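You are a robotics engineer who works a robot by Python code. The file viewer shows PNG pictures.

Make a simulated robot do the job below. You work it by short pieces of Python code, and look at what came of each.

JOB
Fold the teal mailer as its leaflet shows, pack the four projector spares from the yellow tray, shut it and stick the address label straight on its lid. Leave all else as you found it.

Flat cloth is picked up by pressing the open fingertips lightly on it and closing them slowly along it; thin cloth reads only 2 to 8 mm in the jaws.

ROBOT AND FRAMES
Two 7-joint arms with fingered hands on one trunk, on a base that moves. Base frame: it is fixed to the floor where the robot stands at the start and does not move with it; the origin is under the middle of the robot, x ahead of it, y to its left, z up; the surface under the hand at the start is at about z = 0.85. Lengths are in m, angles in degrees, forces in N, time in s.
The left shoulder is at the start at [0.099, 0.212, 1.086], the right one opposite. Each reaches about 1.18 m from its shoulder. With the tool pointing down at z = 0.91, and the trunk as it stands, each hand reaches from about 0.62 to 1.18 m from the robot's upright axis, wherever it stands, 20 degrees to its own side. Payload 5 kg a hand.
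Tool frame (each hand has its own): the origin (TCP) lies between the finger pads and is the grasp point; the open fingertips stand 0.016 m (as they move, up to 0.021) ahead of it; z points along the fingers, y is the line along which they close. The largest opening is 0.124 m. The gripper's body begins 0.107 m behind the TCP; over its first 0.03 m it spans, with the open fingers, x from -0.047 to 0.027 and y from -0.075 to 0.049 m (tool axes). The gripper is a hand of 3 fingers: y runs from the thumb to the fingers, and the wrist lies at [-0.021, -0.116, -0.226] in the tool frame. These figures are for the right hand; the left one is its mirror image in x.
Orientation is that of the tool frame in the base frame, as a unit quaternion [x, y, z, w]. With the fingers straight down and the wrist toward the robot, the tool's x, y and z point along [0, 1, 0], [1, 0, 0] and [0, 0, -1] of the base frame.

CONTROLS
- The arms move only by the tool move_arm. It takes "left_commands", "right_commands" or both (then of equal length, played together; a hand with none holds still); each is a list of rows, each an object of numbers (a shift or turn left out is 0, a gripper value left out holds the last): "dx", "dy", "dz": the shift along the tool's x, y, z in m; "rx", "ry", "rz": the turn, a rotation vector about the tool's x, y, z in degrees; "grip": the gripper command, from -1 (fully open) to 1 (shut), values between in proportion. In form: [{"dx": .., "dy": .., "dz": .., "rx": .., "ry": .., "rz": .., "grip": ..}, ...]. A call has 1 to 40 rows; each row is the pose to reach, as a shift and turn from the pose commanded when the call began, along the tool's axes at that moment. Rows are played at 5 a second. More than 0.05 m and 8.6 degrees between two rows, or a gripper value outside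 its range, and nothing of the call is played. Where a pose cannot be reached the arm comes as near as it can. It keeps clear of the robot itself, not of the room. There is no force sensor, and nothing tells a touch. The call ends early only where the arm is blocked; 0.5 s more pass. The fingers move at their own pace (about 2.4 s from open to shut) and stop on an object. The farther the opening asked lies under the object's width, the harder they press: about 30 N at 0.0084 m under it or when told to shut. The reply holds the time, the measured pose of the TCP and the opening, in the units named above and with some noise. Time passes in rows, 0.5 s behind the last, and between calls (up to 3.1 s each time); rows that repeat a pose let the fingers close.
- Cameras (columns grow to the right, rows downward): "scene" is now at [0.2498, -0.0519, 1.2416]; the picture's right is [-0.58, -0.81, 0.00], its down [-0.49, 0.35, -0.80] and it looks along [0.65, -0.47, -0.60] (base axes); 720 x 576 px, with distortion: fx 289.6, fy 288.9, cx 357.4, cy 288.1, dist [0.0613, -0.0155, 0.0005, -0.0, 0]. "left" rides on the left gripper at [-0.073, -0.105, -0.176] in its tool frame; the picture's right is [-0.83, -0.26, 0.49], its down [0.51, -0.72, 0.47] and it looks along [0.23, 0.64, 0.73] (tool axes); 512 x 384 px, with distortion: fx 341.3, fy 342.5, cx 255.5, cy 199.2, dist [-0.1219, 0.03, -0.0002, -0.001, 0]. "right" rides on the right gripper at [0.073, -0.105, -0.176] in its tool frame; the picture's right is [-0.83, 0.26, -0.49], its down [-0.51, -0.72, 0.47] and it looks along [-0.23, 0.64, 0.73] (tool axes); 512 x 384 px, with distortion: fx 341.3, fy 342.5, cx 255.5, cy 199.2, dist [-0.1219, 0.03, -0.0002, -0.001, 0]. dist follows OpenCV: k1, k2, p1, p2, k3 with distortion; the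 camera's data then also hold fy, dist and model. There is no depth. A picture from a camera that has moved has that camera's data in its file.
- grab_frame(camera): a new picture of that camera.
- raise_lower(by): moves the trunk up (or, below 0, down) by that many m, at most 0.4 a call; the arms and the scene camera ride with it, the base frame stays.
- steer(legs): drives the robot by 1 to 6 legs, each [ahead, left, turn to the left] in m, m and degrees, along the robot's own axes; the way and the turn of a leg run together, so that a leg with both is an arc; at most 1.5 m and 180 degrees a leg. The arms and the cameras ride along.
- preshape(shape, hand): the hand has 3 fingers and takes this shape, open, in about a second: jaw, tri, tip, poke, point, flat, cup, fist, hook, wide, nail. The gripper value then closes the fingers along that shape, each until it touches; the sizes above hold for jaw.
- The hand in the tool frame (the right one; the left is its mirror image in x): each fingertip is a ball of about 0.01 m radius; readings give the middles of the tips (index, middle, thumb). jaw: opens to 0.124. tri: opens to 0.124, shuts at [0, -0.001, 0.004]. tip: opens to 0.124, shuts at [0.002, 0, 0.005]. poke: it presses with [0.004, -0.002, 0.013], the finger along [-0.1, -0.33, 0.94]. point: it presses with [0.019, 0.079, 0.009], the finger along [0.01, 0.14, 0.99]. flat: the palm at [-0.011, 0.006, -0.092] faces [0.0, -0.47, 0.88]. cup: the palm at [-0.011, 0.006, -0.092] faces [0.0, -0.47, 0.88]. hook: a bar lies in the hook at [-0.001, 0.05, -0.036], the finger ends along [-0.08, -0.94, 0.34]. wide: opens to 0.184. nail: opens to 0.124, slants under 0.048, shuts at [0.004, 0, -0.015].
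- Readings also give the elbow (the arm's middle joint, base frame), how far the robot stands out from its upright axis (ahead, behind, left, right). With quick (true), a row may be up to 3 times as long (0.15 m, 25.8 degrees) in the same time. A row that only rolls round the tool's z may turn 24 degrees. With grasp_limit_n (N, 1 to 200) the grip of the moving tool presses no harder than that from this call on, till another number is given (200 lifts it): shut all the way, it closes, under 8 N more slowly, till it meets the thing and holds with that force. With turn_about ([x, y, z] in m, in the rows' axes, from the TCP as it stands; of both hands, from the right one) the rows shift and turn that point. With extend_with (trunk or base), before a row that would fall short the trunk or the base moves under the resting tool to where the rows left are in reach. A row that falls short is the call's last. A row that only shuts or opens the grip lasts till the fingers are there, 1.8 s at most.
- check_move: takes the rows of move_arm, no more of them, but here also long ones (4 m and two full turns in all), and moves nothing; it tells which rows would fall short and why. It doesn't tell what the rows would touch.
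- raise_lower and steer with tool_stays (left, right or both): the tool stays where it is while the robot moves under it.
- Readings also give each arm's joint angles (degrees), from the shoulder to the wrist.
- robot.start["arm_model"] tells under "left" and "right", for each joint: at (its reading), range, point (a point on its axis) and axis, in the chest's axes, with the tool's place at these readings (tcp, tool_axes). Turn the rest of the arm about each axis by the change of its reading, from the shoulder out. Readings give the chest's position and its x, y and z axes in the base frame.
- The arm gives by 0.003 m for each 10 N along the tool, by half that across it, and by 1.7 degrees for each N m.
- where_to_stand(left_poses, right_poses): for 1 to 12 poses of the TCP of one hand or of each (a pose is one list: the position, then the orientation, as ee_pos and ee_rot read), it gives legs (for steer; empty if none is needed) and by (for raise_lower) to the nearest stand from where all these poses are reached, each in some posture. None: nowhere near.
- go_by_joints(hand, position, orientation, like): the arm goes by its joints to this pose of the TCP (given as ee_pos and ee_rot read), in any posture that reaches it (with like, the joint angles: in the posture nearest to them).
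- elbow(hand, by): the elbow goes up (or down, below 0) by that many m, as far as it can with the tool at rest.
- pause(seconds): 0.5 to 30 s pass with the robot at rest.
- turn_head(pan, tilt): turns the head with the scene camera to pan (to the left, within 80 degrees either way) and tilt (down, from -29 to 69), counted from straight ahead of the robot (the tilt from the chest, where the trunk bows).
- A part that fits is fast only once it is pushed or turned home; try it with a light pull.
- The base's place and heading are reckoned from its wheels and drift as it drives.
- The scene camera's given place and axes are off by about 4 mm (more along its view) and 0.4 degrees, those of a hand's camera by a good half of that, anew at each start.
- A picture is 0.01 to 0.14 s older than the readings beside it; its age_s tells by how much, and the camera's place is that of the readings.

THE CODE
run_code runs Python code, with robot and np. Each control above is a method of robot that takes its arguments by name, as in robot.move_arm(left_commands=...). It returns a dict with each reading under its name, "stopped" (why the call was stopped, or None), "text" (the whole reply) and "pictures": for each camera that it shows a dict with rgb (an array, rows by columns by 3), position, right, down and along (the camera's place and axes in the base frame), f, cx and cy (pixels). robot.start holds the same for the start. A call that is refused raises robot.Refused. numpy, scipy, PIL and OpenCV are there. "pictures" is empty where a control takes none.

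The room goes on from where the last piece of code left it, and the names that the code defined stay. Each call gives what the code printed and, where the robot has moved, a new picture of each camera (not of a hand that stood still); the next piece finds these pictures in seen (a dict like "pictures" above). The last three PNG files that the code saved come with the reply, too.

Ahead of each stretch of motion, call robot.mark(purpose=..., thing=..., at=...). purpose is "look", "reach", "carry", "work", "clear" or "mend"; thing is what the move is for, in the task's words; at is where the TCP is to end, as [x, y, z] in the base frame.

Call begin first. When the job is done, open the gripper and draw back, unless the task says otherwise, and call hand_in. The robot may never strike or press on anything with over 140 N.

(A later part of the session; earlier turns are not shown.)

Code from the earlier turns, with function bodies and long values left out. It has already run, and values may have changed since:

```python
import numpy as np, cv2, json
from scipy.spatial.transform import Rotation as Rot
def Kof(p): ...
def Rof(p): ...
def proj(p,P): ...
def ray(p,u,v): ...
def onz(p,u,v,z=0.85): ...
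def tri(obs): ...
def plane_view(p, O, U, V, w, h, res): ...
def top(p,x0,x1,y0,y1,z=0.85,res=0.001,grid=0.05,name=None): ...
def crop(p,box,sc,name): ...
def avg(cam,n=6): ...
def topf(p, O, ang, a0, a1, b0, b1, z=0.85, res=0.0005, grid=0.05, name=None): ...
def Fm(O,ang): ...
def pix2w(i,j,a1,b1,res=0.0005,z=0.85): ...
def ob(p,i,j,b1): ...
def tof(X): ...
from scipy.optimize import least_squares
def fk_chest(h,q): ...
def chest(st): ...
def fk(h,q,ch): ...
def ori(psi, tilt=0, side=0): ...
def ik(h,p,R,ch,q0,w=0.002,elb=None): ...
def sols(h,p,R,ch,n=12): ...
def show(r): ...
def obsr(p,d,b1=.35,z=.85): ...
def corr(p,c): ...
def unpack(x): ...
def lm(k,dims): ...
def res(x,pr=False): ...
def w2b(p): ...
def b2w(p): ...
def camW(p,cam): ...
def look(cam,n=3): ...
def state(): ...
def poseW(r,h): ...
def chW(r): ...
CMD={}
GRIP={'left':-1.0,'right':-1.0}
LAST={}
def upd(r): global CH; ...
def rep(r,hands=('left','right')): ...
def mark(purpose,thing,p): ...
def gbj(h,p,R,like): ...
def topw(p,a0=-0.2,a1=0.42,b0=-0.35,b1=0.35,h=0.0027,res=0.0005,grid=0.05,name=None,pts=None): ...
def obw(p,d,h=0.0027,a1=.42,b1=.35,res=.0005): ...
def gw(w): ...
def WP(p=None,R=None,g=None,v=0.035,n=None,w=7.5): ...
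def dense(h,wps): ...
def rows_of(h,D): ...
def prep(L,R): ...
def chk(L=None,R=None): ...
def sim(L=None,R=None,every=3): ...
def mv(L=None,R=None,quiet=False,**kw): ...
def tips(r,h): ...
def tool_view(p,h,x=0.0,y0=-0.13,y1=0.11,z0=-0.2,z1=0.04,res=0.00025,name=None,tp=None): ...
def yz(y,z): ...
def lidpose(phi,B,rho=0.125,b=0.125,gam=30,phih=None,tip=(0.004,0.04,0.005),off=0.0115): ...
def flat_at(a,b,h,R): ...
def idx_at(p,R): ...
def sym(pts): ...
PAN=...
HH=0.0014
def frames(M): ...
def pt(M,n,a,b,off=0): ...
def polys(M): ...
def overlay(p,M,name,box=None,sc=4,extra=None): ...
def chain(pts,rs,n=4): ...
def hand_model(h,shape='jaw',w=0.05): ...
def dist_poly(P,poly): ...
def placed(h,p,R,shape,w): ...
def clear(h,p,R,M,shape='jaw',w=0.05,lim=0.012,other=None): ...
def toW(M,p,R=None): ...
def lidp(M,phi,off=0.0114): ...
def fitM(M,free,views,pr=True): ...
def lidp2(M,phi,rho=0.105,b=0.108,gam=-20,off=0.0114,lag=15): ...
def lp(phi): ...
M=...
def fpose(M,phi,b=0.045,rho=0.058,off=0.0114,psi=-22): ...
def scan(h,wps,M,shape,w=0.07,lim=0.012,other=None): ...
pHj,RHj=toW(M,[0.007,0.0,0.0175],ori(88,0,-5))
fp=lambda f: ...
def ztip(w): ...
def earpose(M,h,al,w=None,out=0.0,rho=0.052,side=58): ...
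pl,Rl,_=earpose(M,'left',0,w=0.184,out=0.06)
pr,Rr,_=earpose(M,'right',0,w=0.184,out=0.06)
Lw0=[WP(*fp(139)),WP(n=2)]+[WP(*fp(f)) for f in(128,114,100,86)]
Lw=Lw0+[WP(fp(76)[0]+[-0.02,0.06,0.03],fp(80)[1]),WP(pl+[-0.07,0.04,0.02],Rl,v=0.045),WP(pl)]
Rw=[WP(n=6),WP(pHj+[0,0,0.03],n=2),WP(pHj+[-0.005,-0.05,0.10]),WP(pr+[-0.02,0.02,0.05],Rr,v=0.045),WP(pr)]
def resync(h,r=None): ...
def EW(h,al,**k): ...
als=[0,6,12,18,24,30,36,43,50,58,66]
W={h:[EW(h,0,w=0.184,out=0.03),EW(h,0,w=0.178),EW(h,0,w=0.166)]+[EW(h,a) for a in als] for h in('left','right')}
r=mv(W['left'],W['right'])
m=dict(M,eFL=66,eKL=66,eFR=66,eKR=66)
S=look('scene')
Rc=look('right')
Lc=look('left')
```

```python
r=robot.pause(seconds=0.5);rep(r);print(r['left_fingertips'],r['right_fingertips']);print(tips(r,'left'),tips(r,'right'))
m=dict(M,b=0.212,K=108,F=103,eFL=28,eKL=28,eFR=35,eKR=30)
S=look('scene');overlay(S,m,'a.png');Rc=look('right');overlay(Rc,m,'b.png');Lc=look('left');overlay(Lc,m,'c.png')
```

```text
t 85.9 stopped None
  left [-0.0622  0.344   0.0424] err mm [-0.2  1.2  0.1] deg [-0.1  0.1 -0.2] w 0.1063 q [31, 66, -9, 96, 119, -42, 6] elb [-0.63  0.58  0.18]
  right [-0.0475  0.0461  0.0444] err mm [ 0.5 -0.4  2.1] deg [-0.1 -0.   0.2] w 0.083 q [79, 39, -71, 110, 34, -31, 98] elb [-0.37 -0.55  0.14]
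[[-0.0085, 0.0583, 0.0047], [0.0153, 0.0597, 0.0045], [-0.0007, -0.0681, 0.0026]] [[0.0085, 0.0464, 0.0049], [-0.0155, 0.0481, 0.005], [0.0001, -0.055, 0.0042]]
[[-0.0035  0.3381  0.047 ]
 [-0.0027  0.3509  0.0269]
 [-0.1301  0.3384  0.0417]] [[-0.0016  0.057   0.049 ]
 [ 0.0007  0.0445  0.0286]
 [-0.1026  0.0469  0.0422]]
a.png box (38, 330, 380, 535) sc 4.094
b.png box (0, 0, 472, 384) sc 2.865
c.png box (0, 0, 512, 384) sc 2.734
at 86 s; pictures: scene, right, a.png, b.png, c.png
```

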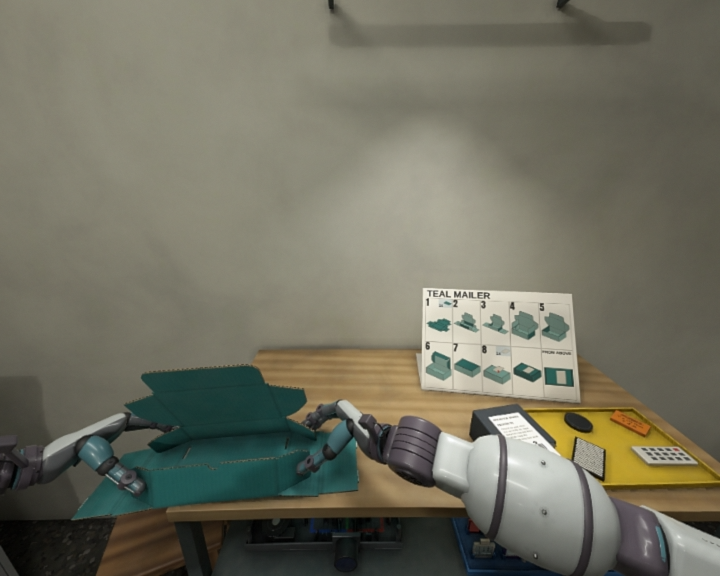

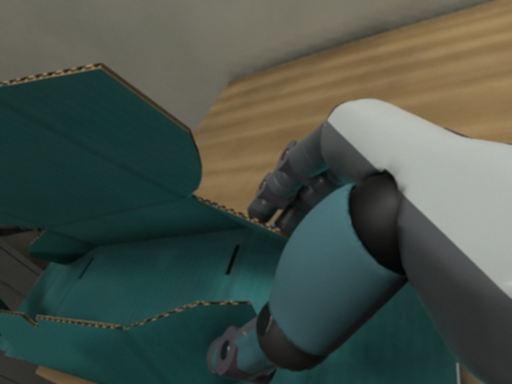

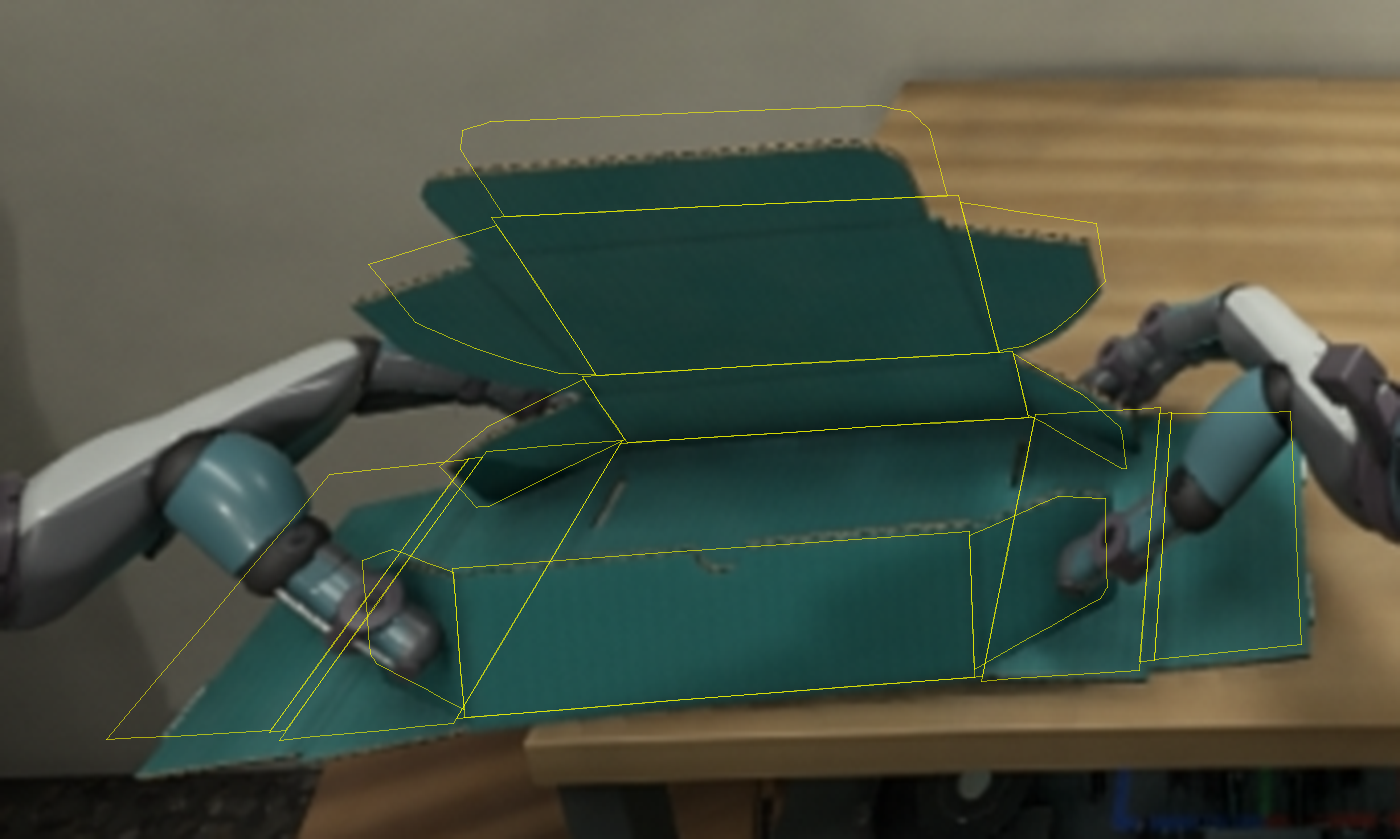

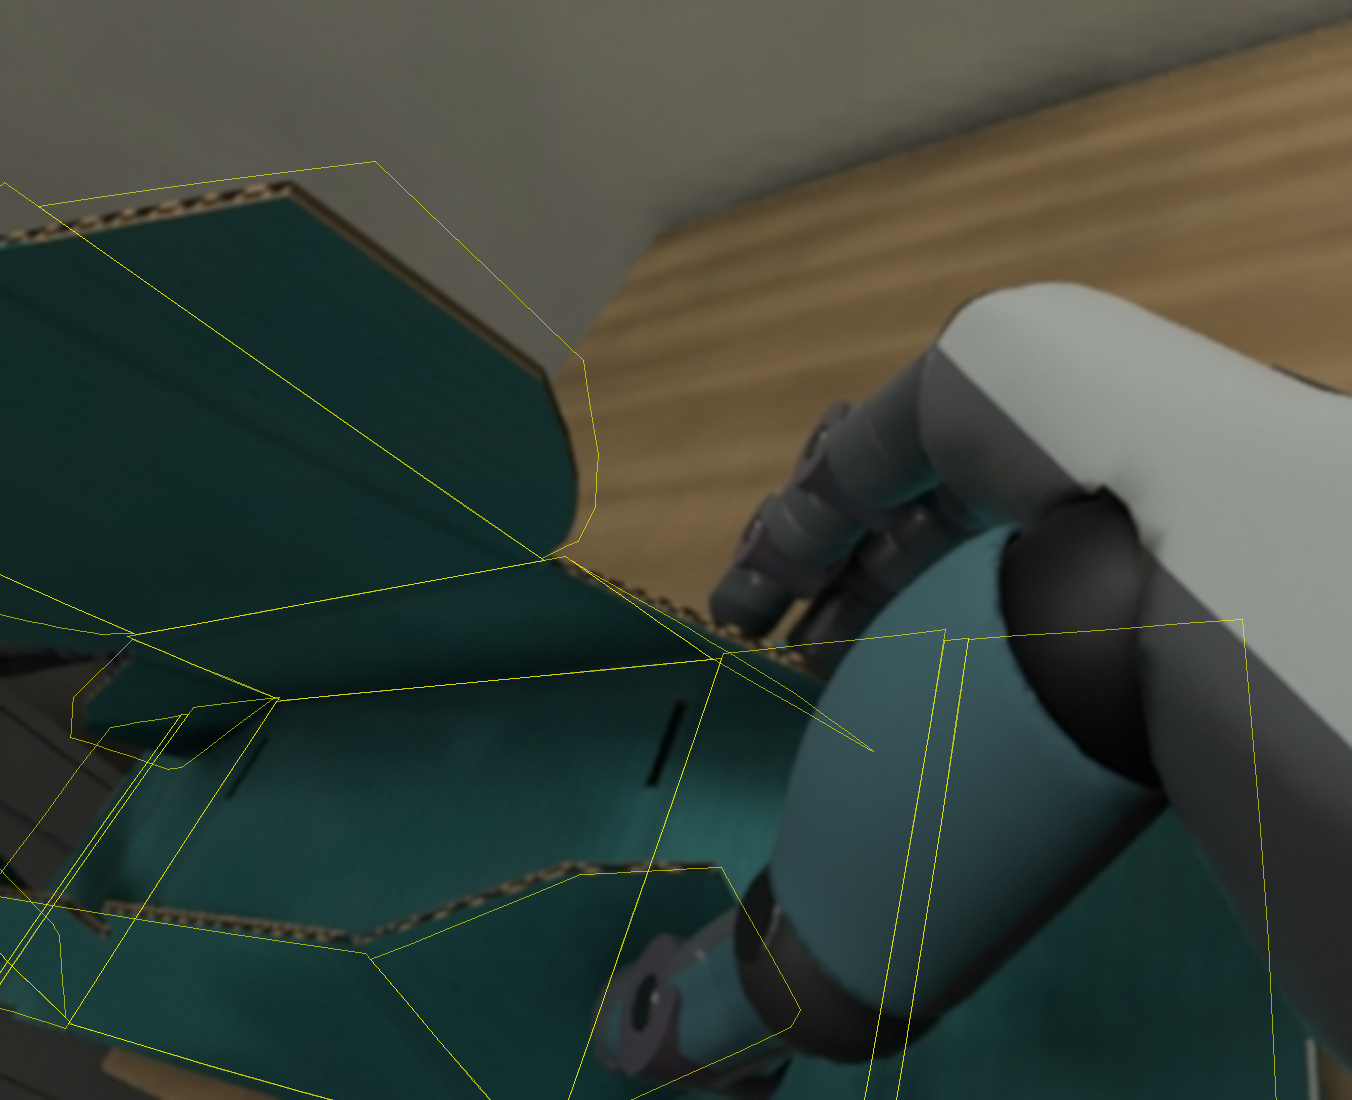

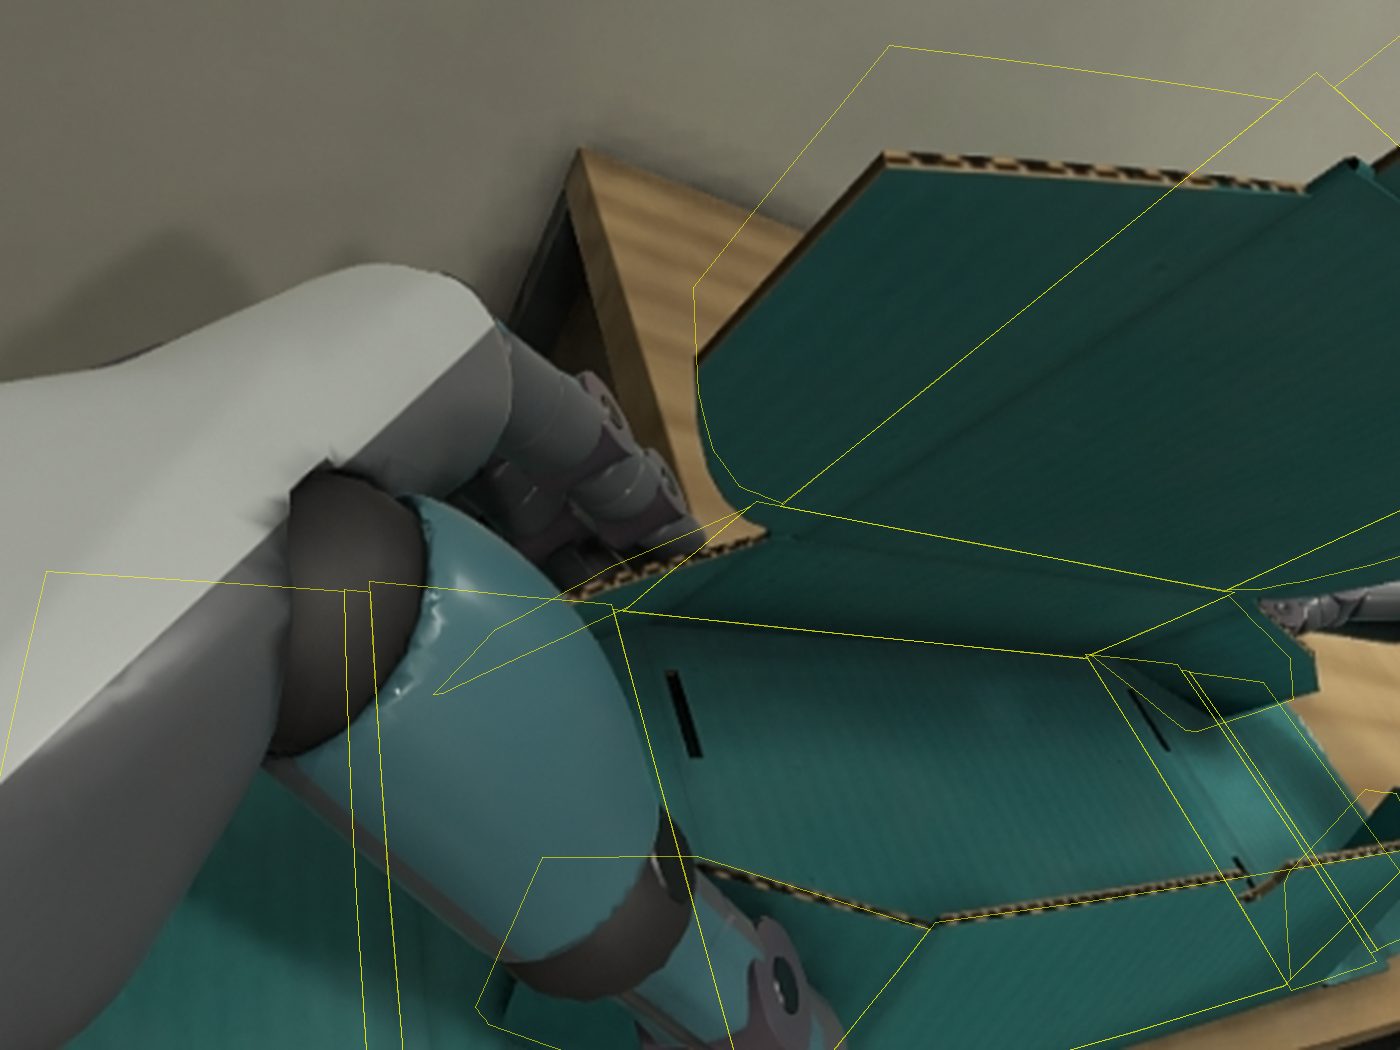

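```python
def frames(M):
    T={}
    def get(n):
        if n in T: return T[n]
        par,hp,d,poly=PAN[n]
        if par is None: T[n]=(Rot.from_euler('ZYX',[M['yaw'],M.get('pitch',0),M.get('roll',0)],degrees=True).as_matrix(),np.array([M['a'],M['b'],M.get('h',0)+HH]))
        else:
            R,t=get(par);ax=np.cross([d[0],d[1],0],[0,0,1.]);Q=Rot.from_rotvec(ax*np.radians(M.get(n,0))).as_matrix();hp=np.array([hp[0],hp[1],0])
            T[n]=(R@Q,t+R@(hp-Q@hp))
        return T[n]
    for n in PAN:get(n)
    return T
def fitM(M,free,views,pr=True):
    lin=('a','b','h')
    def rs(x):
        m=dict(M,**dict(zip(free,x)));T=frames(m);out=[]
        for p,box,sc,obs in views:
            P=np.array([T[n][0]@[a,b,0]+T[n][1] for n,a,b,_,_ in obs])
            uv=np.array([[u,v] for *_,u,v in obs])/sc+box[:2]-.5
            out.append((proj(p,P)-uv).ravel())
        out.append([(xi-M.get(k,0))*(0.01 if k not in lin else 10) for k,xi in zip(free,x)])
        return np.concatenate(out)
    f=least_squares(rs,[M.get(k,0) for k in free],x_scale=[0.001 if k in lin else 1 for k in free],loss='soft_l1')
    m=dict(M,**{k:round(float(v),4 if k in lin else 1) for k,v in zip(free,f.x)})
    if pr: print(m,'res',np.round(f.fun[:-len(free)],1))
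    return m
m=fitM(m,['a','b','h','yaw','roll','K','lid','F','SL','SR','eFL','eFR','eKR'],[
(S,(38,330),4.094,[('IL',-.0686,.2675,135,777),('IR',-.0686,-.2675,1309,657),('base',.0395,.1096,608,505),('base',.0395,-.1096,1019,464),('wL',.2639,.169,351,305),('wR',.2639,-.169,1087,240)]),
(Rc,(0,0),2.865,[('wR',.2639,-.169,290,190),('wR',.2125,-.169,540,375),('base',.0395,-.1096,667,743),('F',-.1455,-.113,360,940),('eFR',-.1425,-.158,570,865),('F',-.1465,-.011,105,905),('lid',.1498,-.1056,545,560)]),
(Lc,(0,0),2.734,[('wL',.2639,.169,885,160),('wL',.2125,.169,698,362),('base',.0395,.1096,684,714),('base',.0395,-.1096,1150,720),('F',-.1455,.113,930,925),('F',-.1465,.011,1243,875),('eFL',-.1425,.158,700,865),('eKR',.1435,-.158,1313,655),('eKR',.1294,-.183,1319,690),('lid',.1498,.1056,768,535)])])
def inpanel(M,n,P):
    R,t=frames(M)[n];return ((np.array(P)-t)@R).round(4)
for h,sd in(('left','L'),('right','R')):
    T_=tips(LAST,h);print(h,inpanel(m,'eK'+sd,T_[:2]),inpanel(m,'eF'+sd,T_[2]))
overlay(S,m,'a.png')
```

```text
{'a': -0.06, 'b': 0.2062, 'yaw': 2.5, 'K': 111.3, 'lid': 1.4, 'wL': 2.0, 'SL': -6.3, 'F': 105.4, 'eFL': 28.3, 'eKL': 28, 'eFR': 32.3, 'eKR': 25.9, 'h': 0.0025, 'roll': -2.4, 'SR': -6.9} res [ 0.6 -0.4  0.8  0.1  1.2 -1.   0.5 -0.4 -0.8 -0.1  0.5 -0.4 -0.9  0.1  0.6 -0.6  2.2  0.  -1.5  0.5  1.   0.   1.8  1.6 -5.9  0.4  1.1 -0.6 -2.3
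  1.  -3.   0.1 -3.  -0.5  0.6  0.6 -1.7 -0.7 -0.5 -0.1  0.6 -0.3 -0.7  0.2  9.4 -1.2]
left [[ 0.1235  0.1226 -0.0125]
 [ 0.1048  0.1373 -0.0138]] [-0.1185  0.1299 -0.0116]
right [[ 0.1181 -0.1522 -0.0117]
 [ 0.098  -0.1654 -0.0115]] [-0.1111 -0.1598 -0.0116]
a.png box (46, 339, 383, 543) sc 4.154
at 86 s; pictures: a.png
```

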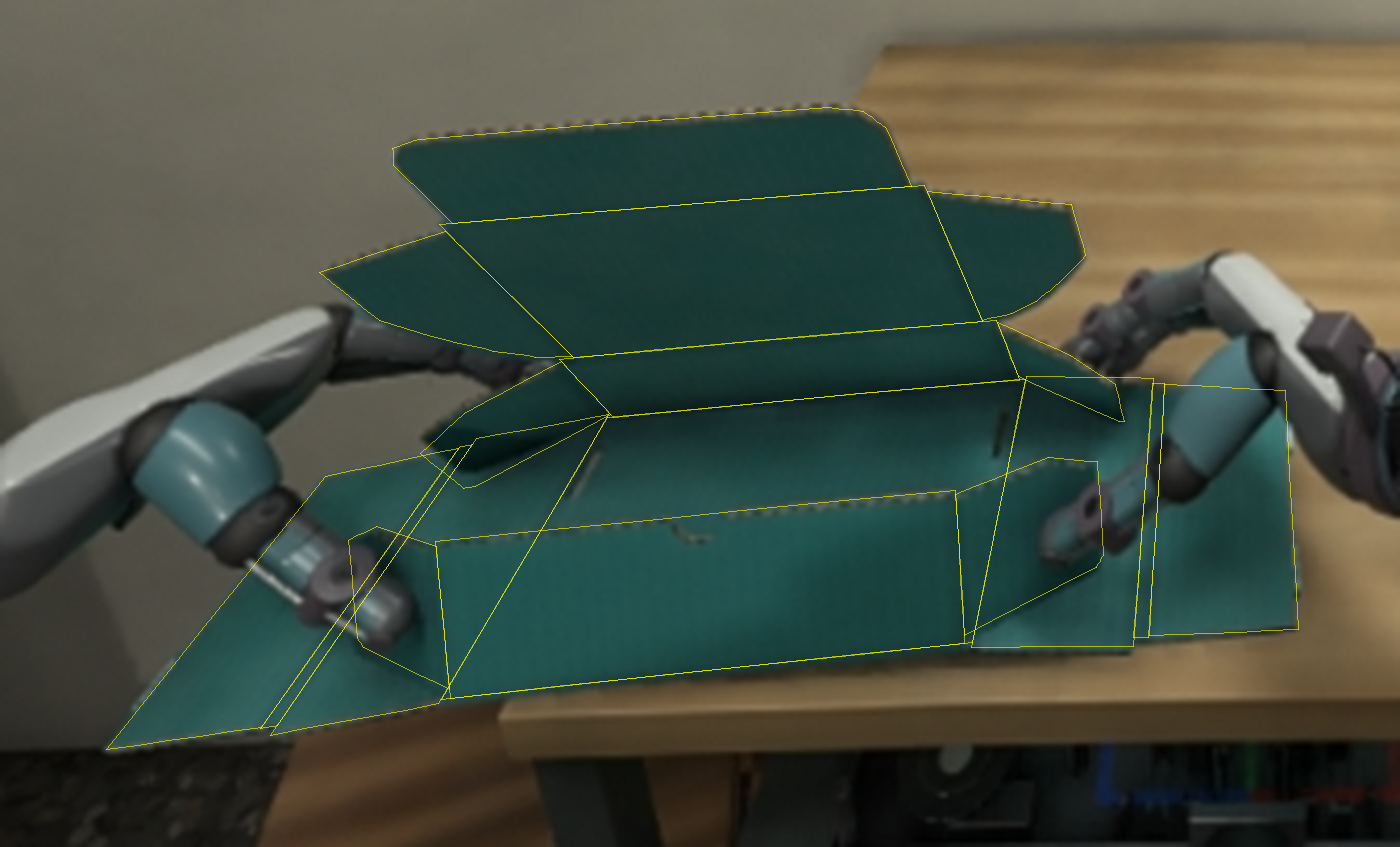

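```python
M.update(a=-0.060,b=0.208,yaw=2.5)
def earat(M,h,b,hh=0.027,a=0.001,side=58):
    sg=1 if h=='left' else -1;R=ori(0,0,-sg*side)
    return toW(M,np.array([a,sg*b,hh])-R@[0,0,0.005],R)
gwide=lambda w:float(1-w/0.092)
mark('mend','slide the fingertips out along the ears',earat(M,'left',0.156)[0])
W={h:[WP(*earat(M,h,0.156),n=6),WP(n=4)] for h in('left','right')}
r=mv(W['left'],W['right']);print(tips(r,'left'),tips(r,'right'))
r=robot.pause(seconds=0.5);rep(r)
m=dict(M,K=92,F=96,eFL=50,eKL=50,eFR=50,eKR=50)
S=look('scene',1);overlay(S,m,'a.png');Rc=look('right',1);overlay(Rc,m,'b.png');Lc=look('left',1);overlay(Lc,m,'c.png')
```

```text
t 88.6 stopped None
  left [-0.0666  0.3685  0.0303] err mm [-0.6  0.4  0.7] deg [ 0.2 -0.2  0.1] w 0.0906 q [30, 65, -7, 93, 121, -44, 2] elb [-0.63  0.58  0.17]
  right [-0.0507  0.0473  0.0395] err mm [ 1.3 -0.7  9.9] deg [ 0.1 -0.6  0.1] w 0.0769 q [78, 39, -71, 110, 33, -31, 98] elb [-0.37 -0.55  0.13]
[[-0.0162  0.3621  0.0352]
 [-0.0147  0.3749  0.0151]
 [-0.1228  0.3623  0.0275]] [[-0.0066  0.0589  0.0457]
 [-0.0027  0.0465  0.026 ]
 [-0.1034  0.0486  0.0392]]
t 89.6 stopped None
  left [-0.0665  0.3687  0.0303] err mm [-0.5  0.5  0.7] deg [ 0.1 -0.1  0.2] w 0.0786 q [30, 65, -7, 93, 121, -44, 2] elb [-0.63  0.58  0.18]
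  right [-0.0509  0.0475  0.0395] err mm [ 1.1 -0.5  9.9] deg [ 0.1 -0.5  0.2] w 0.0769 q [78, 39, -71, 110, 33, -31, 98] elb [-0.37 -0.55  0.13]
a.png box (40, 304, 382, 536) sc 4.094
b.png box (0, 0, 483, 384) sc 2.865
c.png box (18, 0, 512, 384) sc 2.834
at 90 s; pictures: scene, right, left, a.png, b.png, c.png
```

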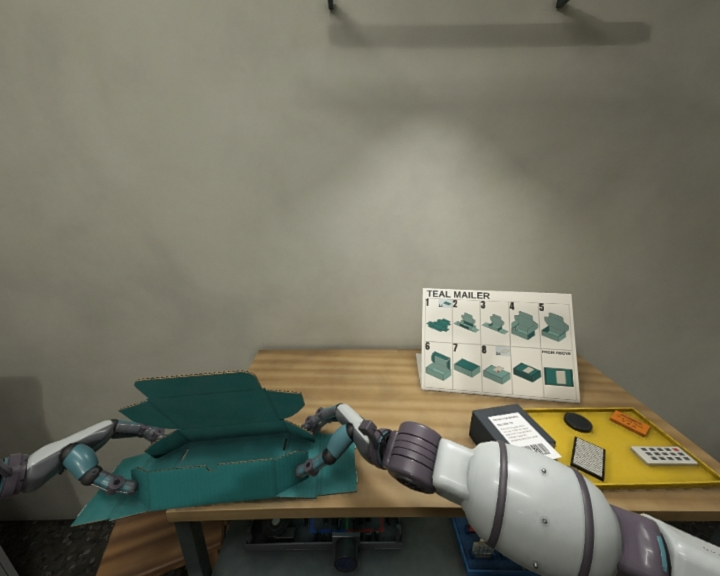

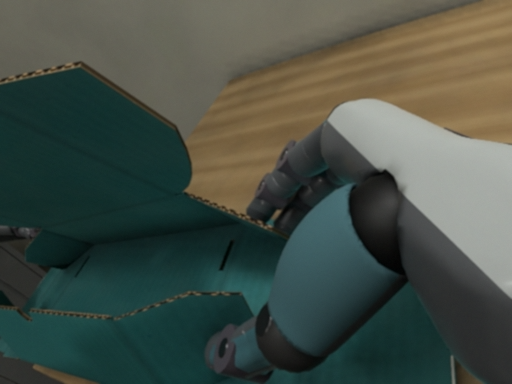

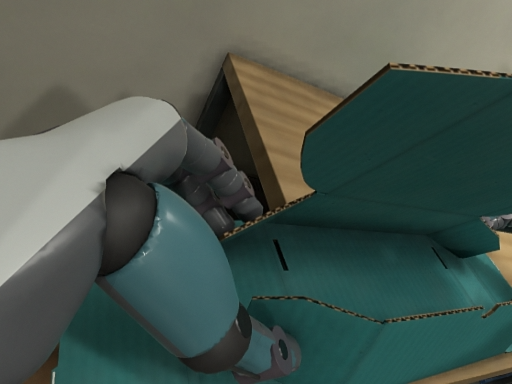

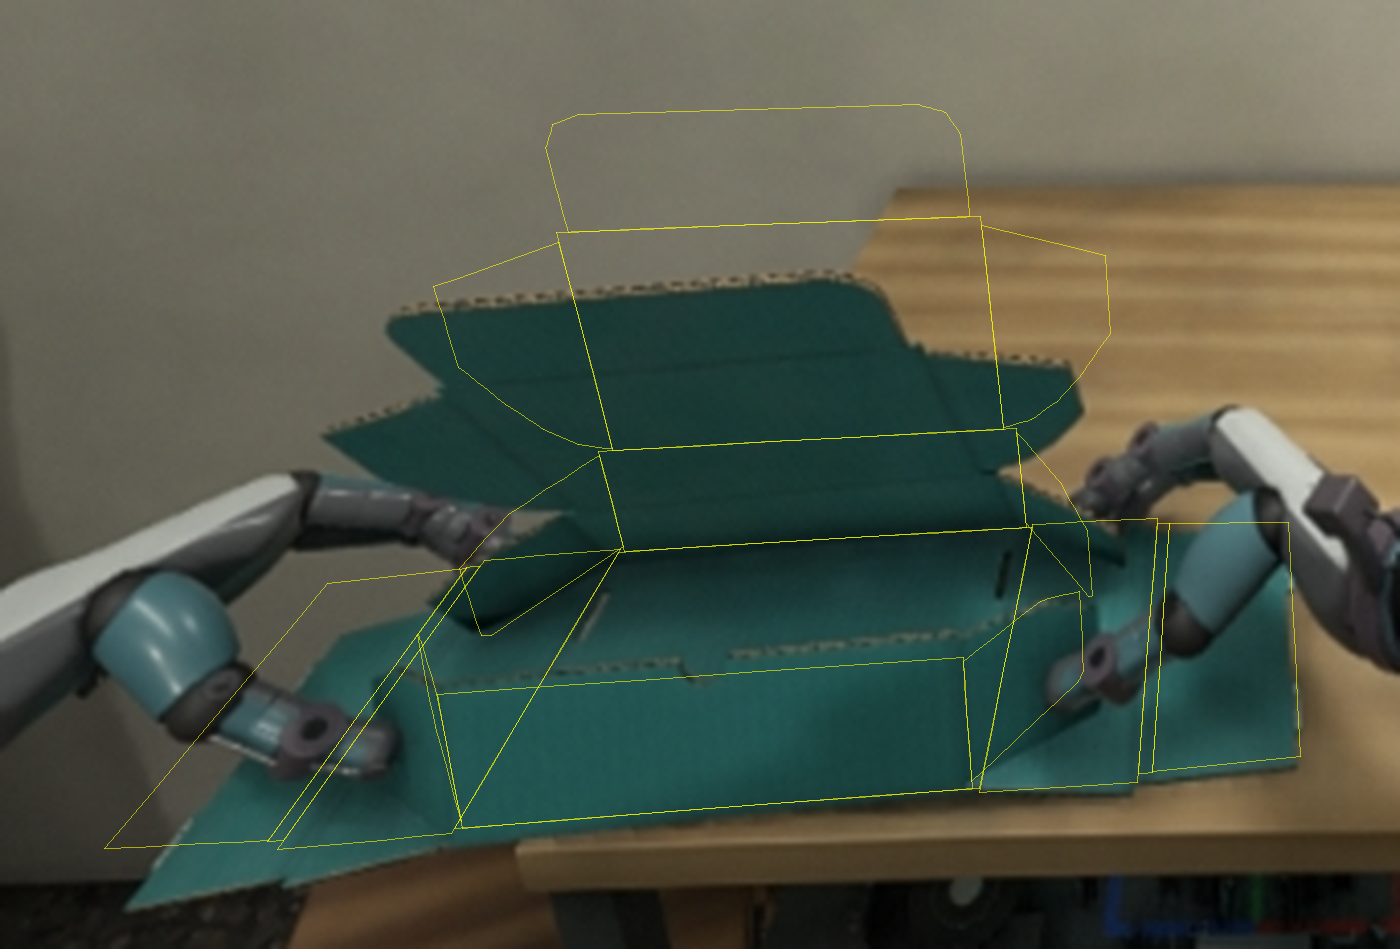

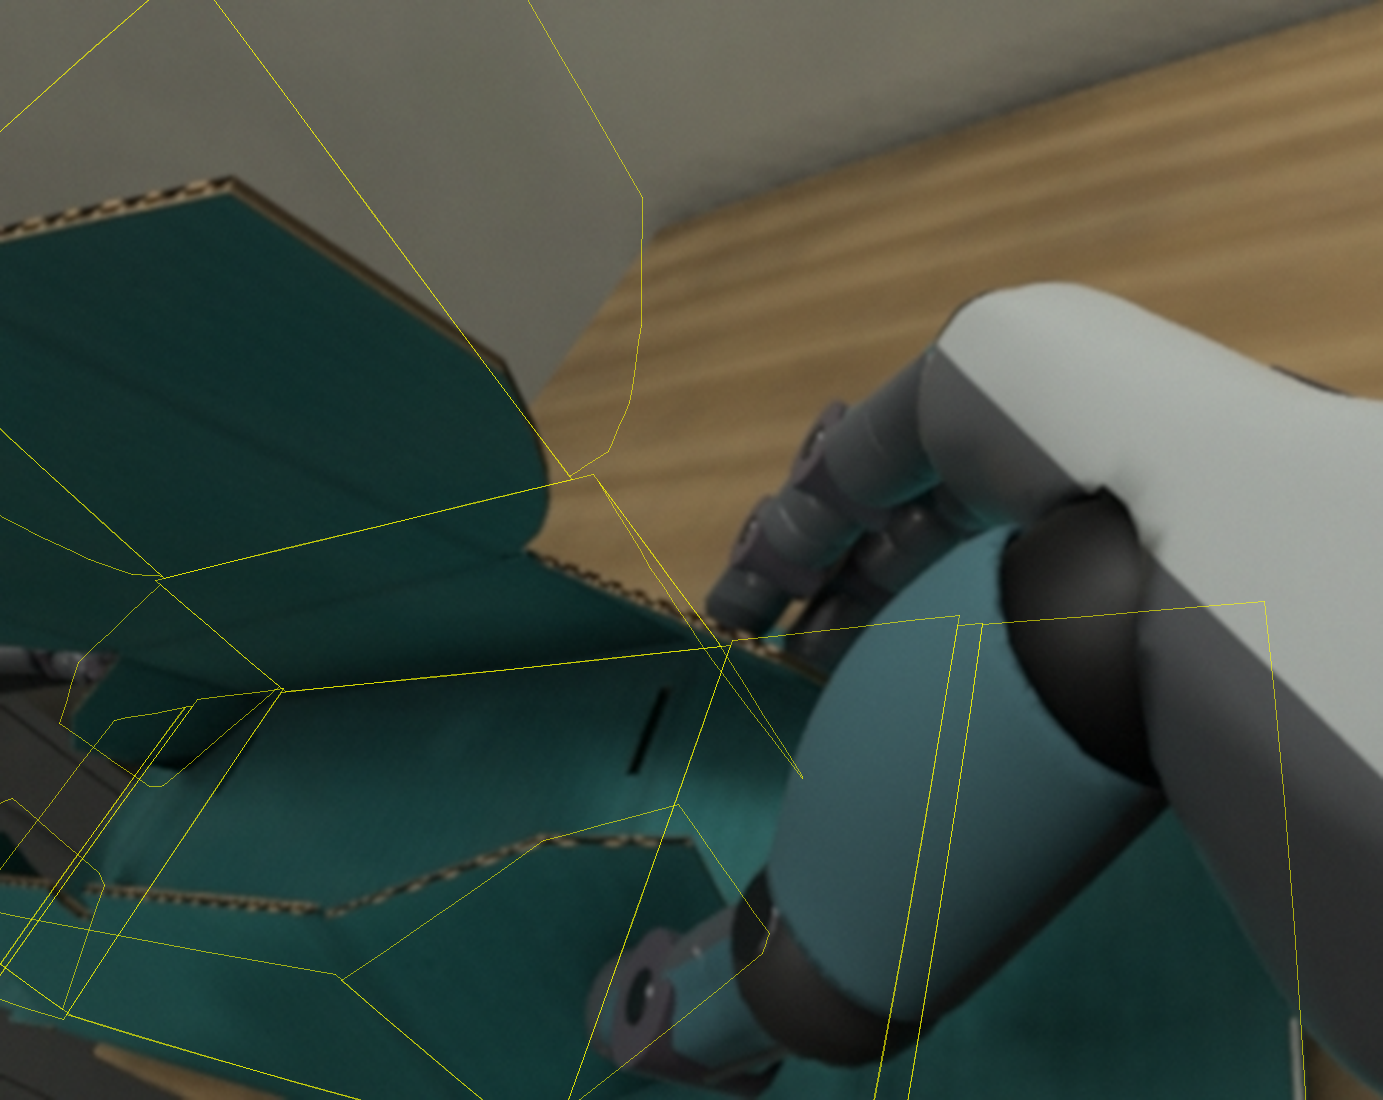

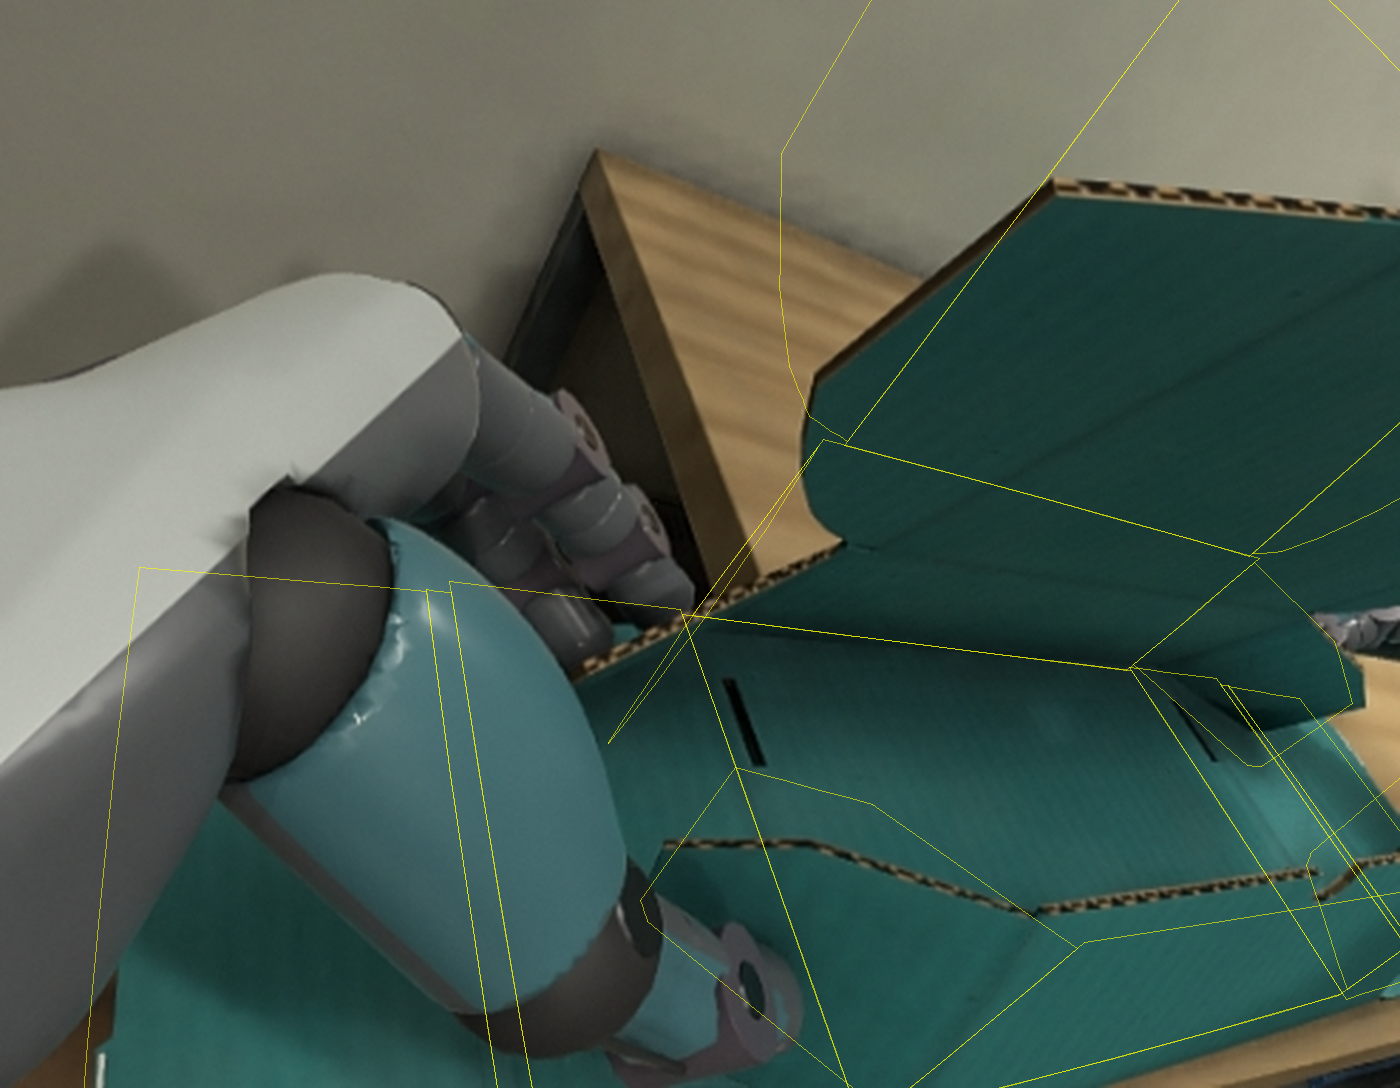

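```python
mark('mend','release the jammed ears',CMD['right'][0]+[0,0,0.009])
r=mv([WP(g=gwide(0.165),n=1),WP(n=6)],[WP(CMD['right'][0]+[0,0,0.009],g=gwide(0.165),n=1),WP(n=6)])
m=dict(M,K=84,F=89,eFL=15,eKL=15,eFR=15,eKR=15)
S=look('scene',2);overlay(S,m,'a.png');Rc=look('right',2);overlay(Rc,m,'b.png');Lc=look('left',2);overlay(Lc,m,'c.png')
```

```text
t 91.5 stopped None
  left [-0.0662  0.3683  0.0298] err mm [-0.2  0.1  0.2] deg [-0.   0.1  0.1] w 0.1566 q [30, 65, -8, 93, 121, -44, 2] elb [-0.63  0.58  0.18]
  right [-0.0518  0.048   0.0411] err mm [0.2 0.  2.5] deg [-0.2 -0.1  0.1] w 0.1555 q [78, 39, -71, 111, 33, -31, 98] elb [-0.37 -0.55  0.14]
a.png box (40, 295, 382, 536) sc 4.094
b.png box (0, 0, 488, 384) sc 2.865
c.png box (17, 0, 512, 384) sc 2.828
at 92 s; pictures: scene, right, left, a.png, b.png, c.png
```

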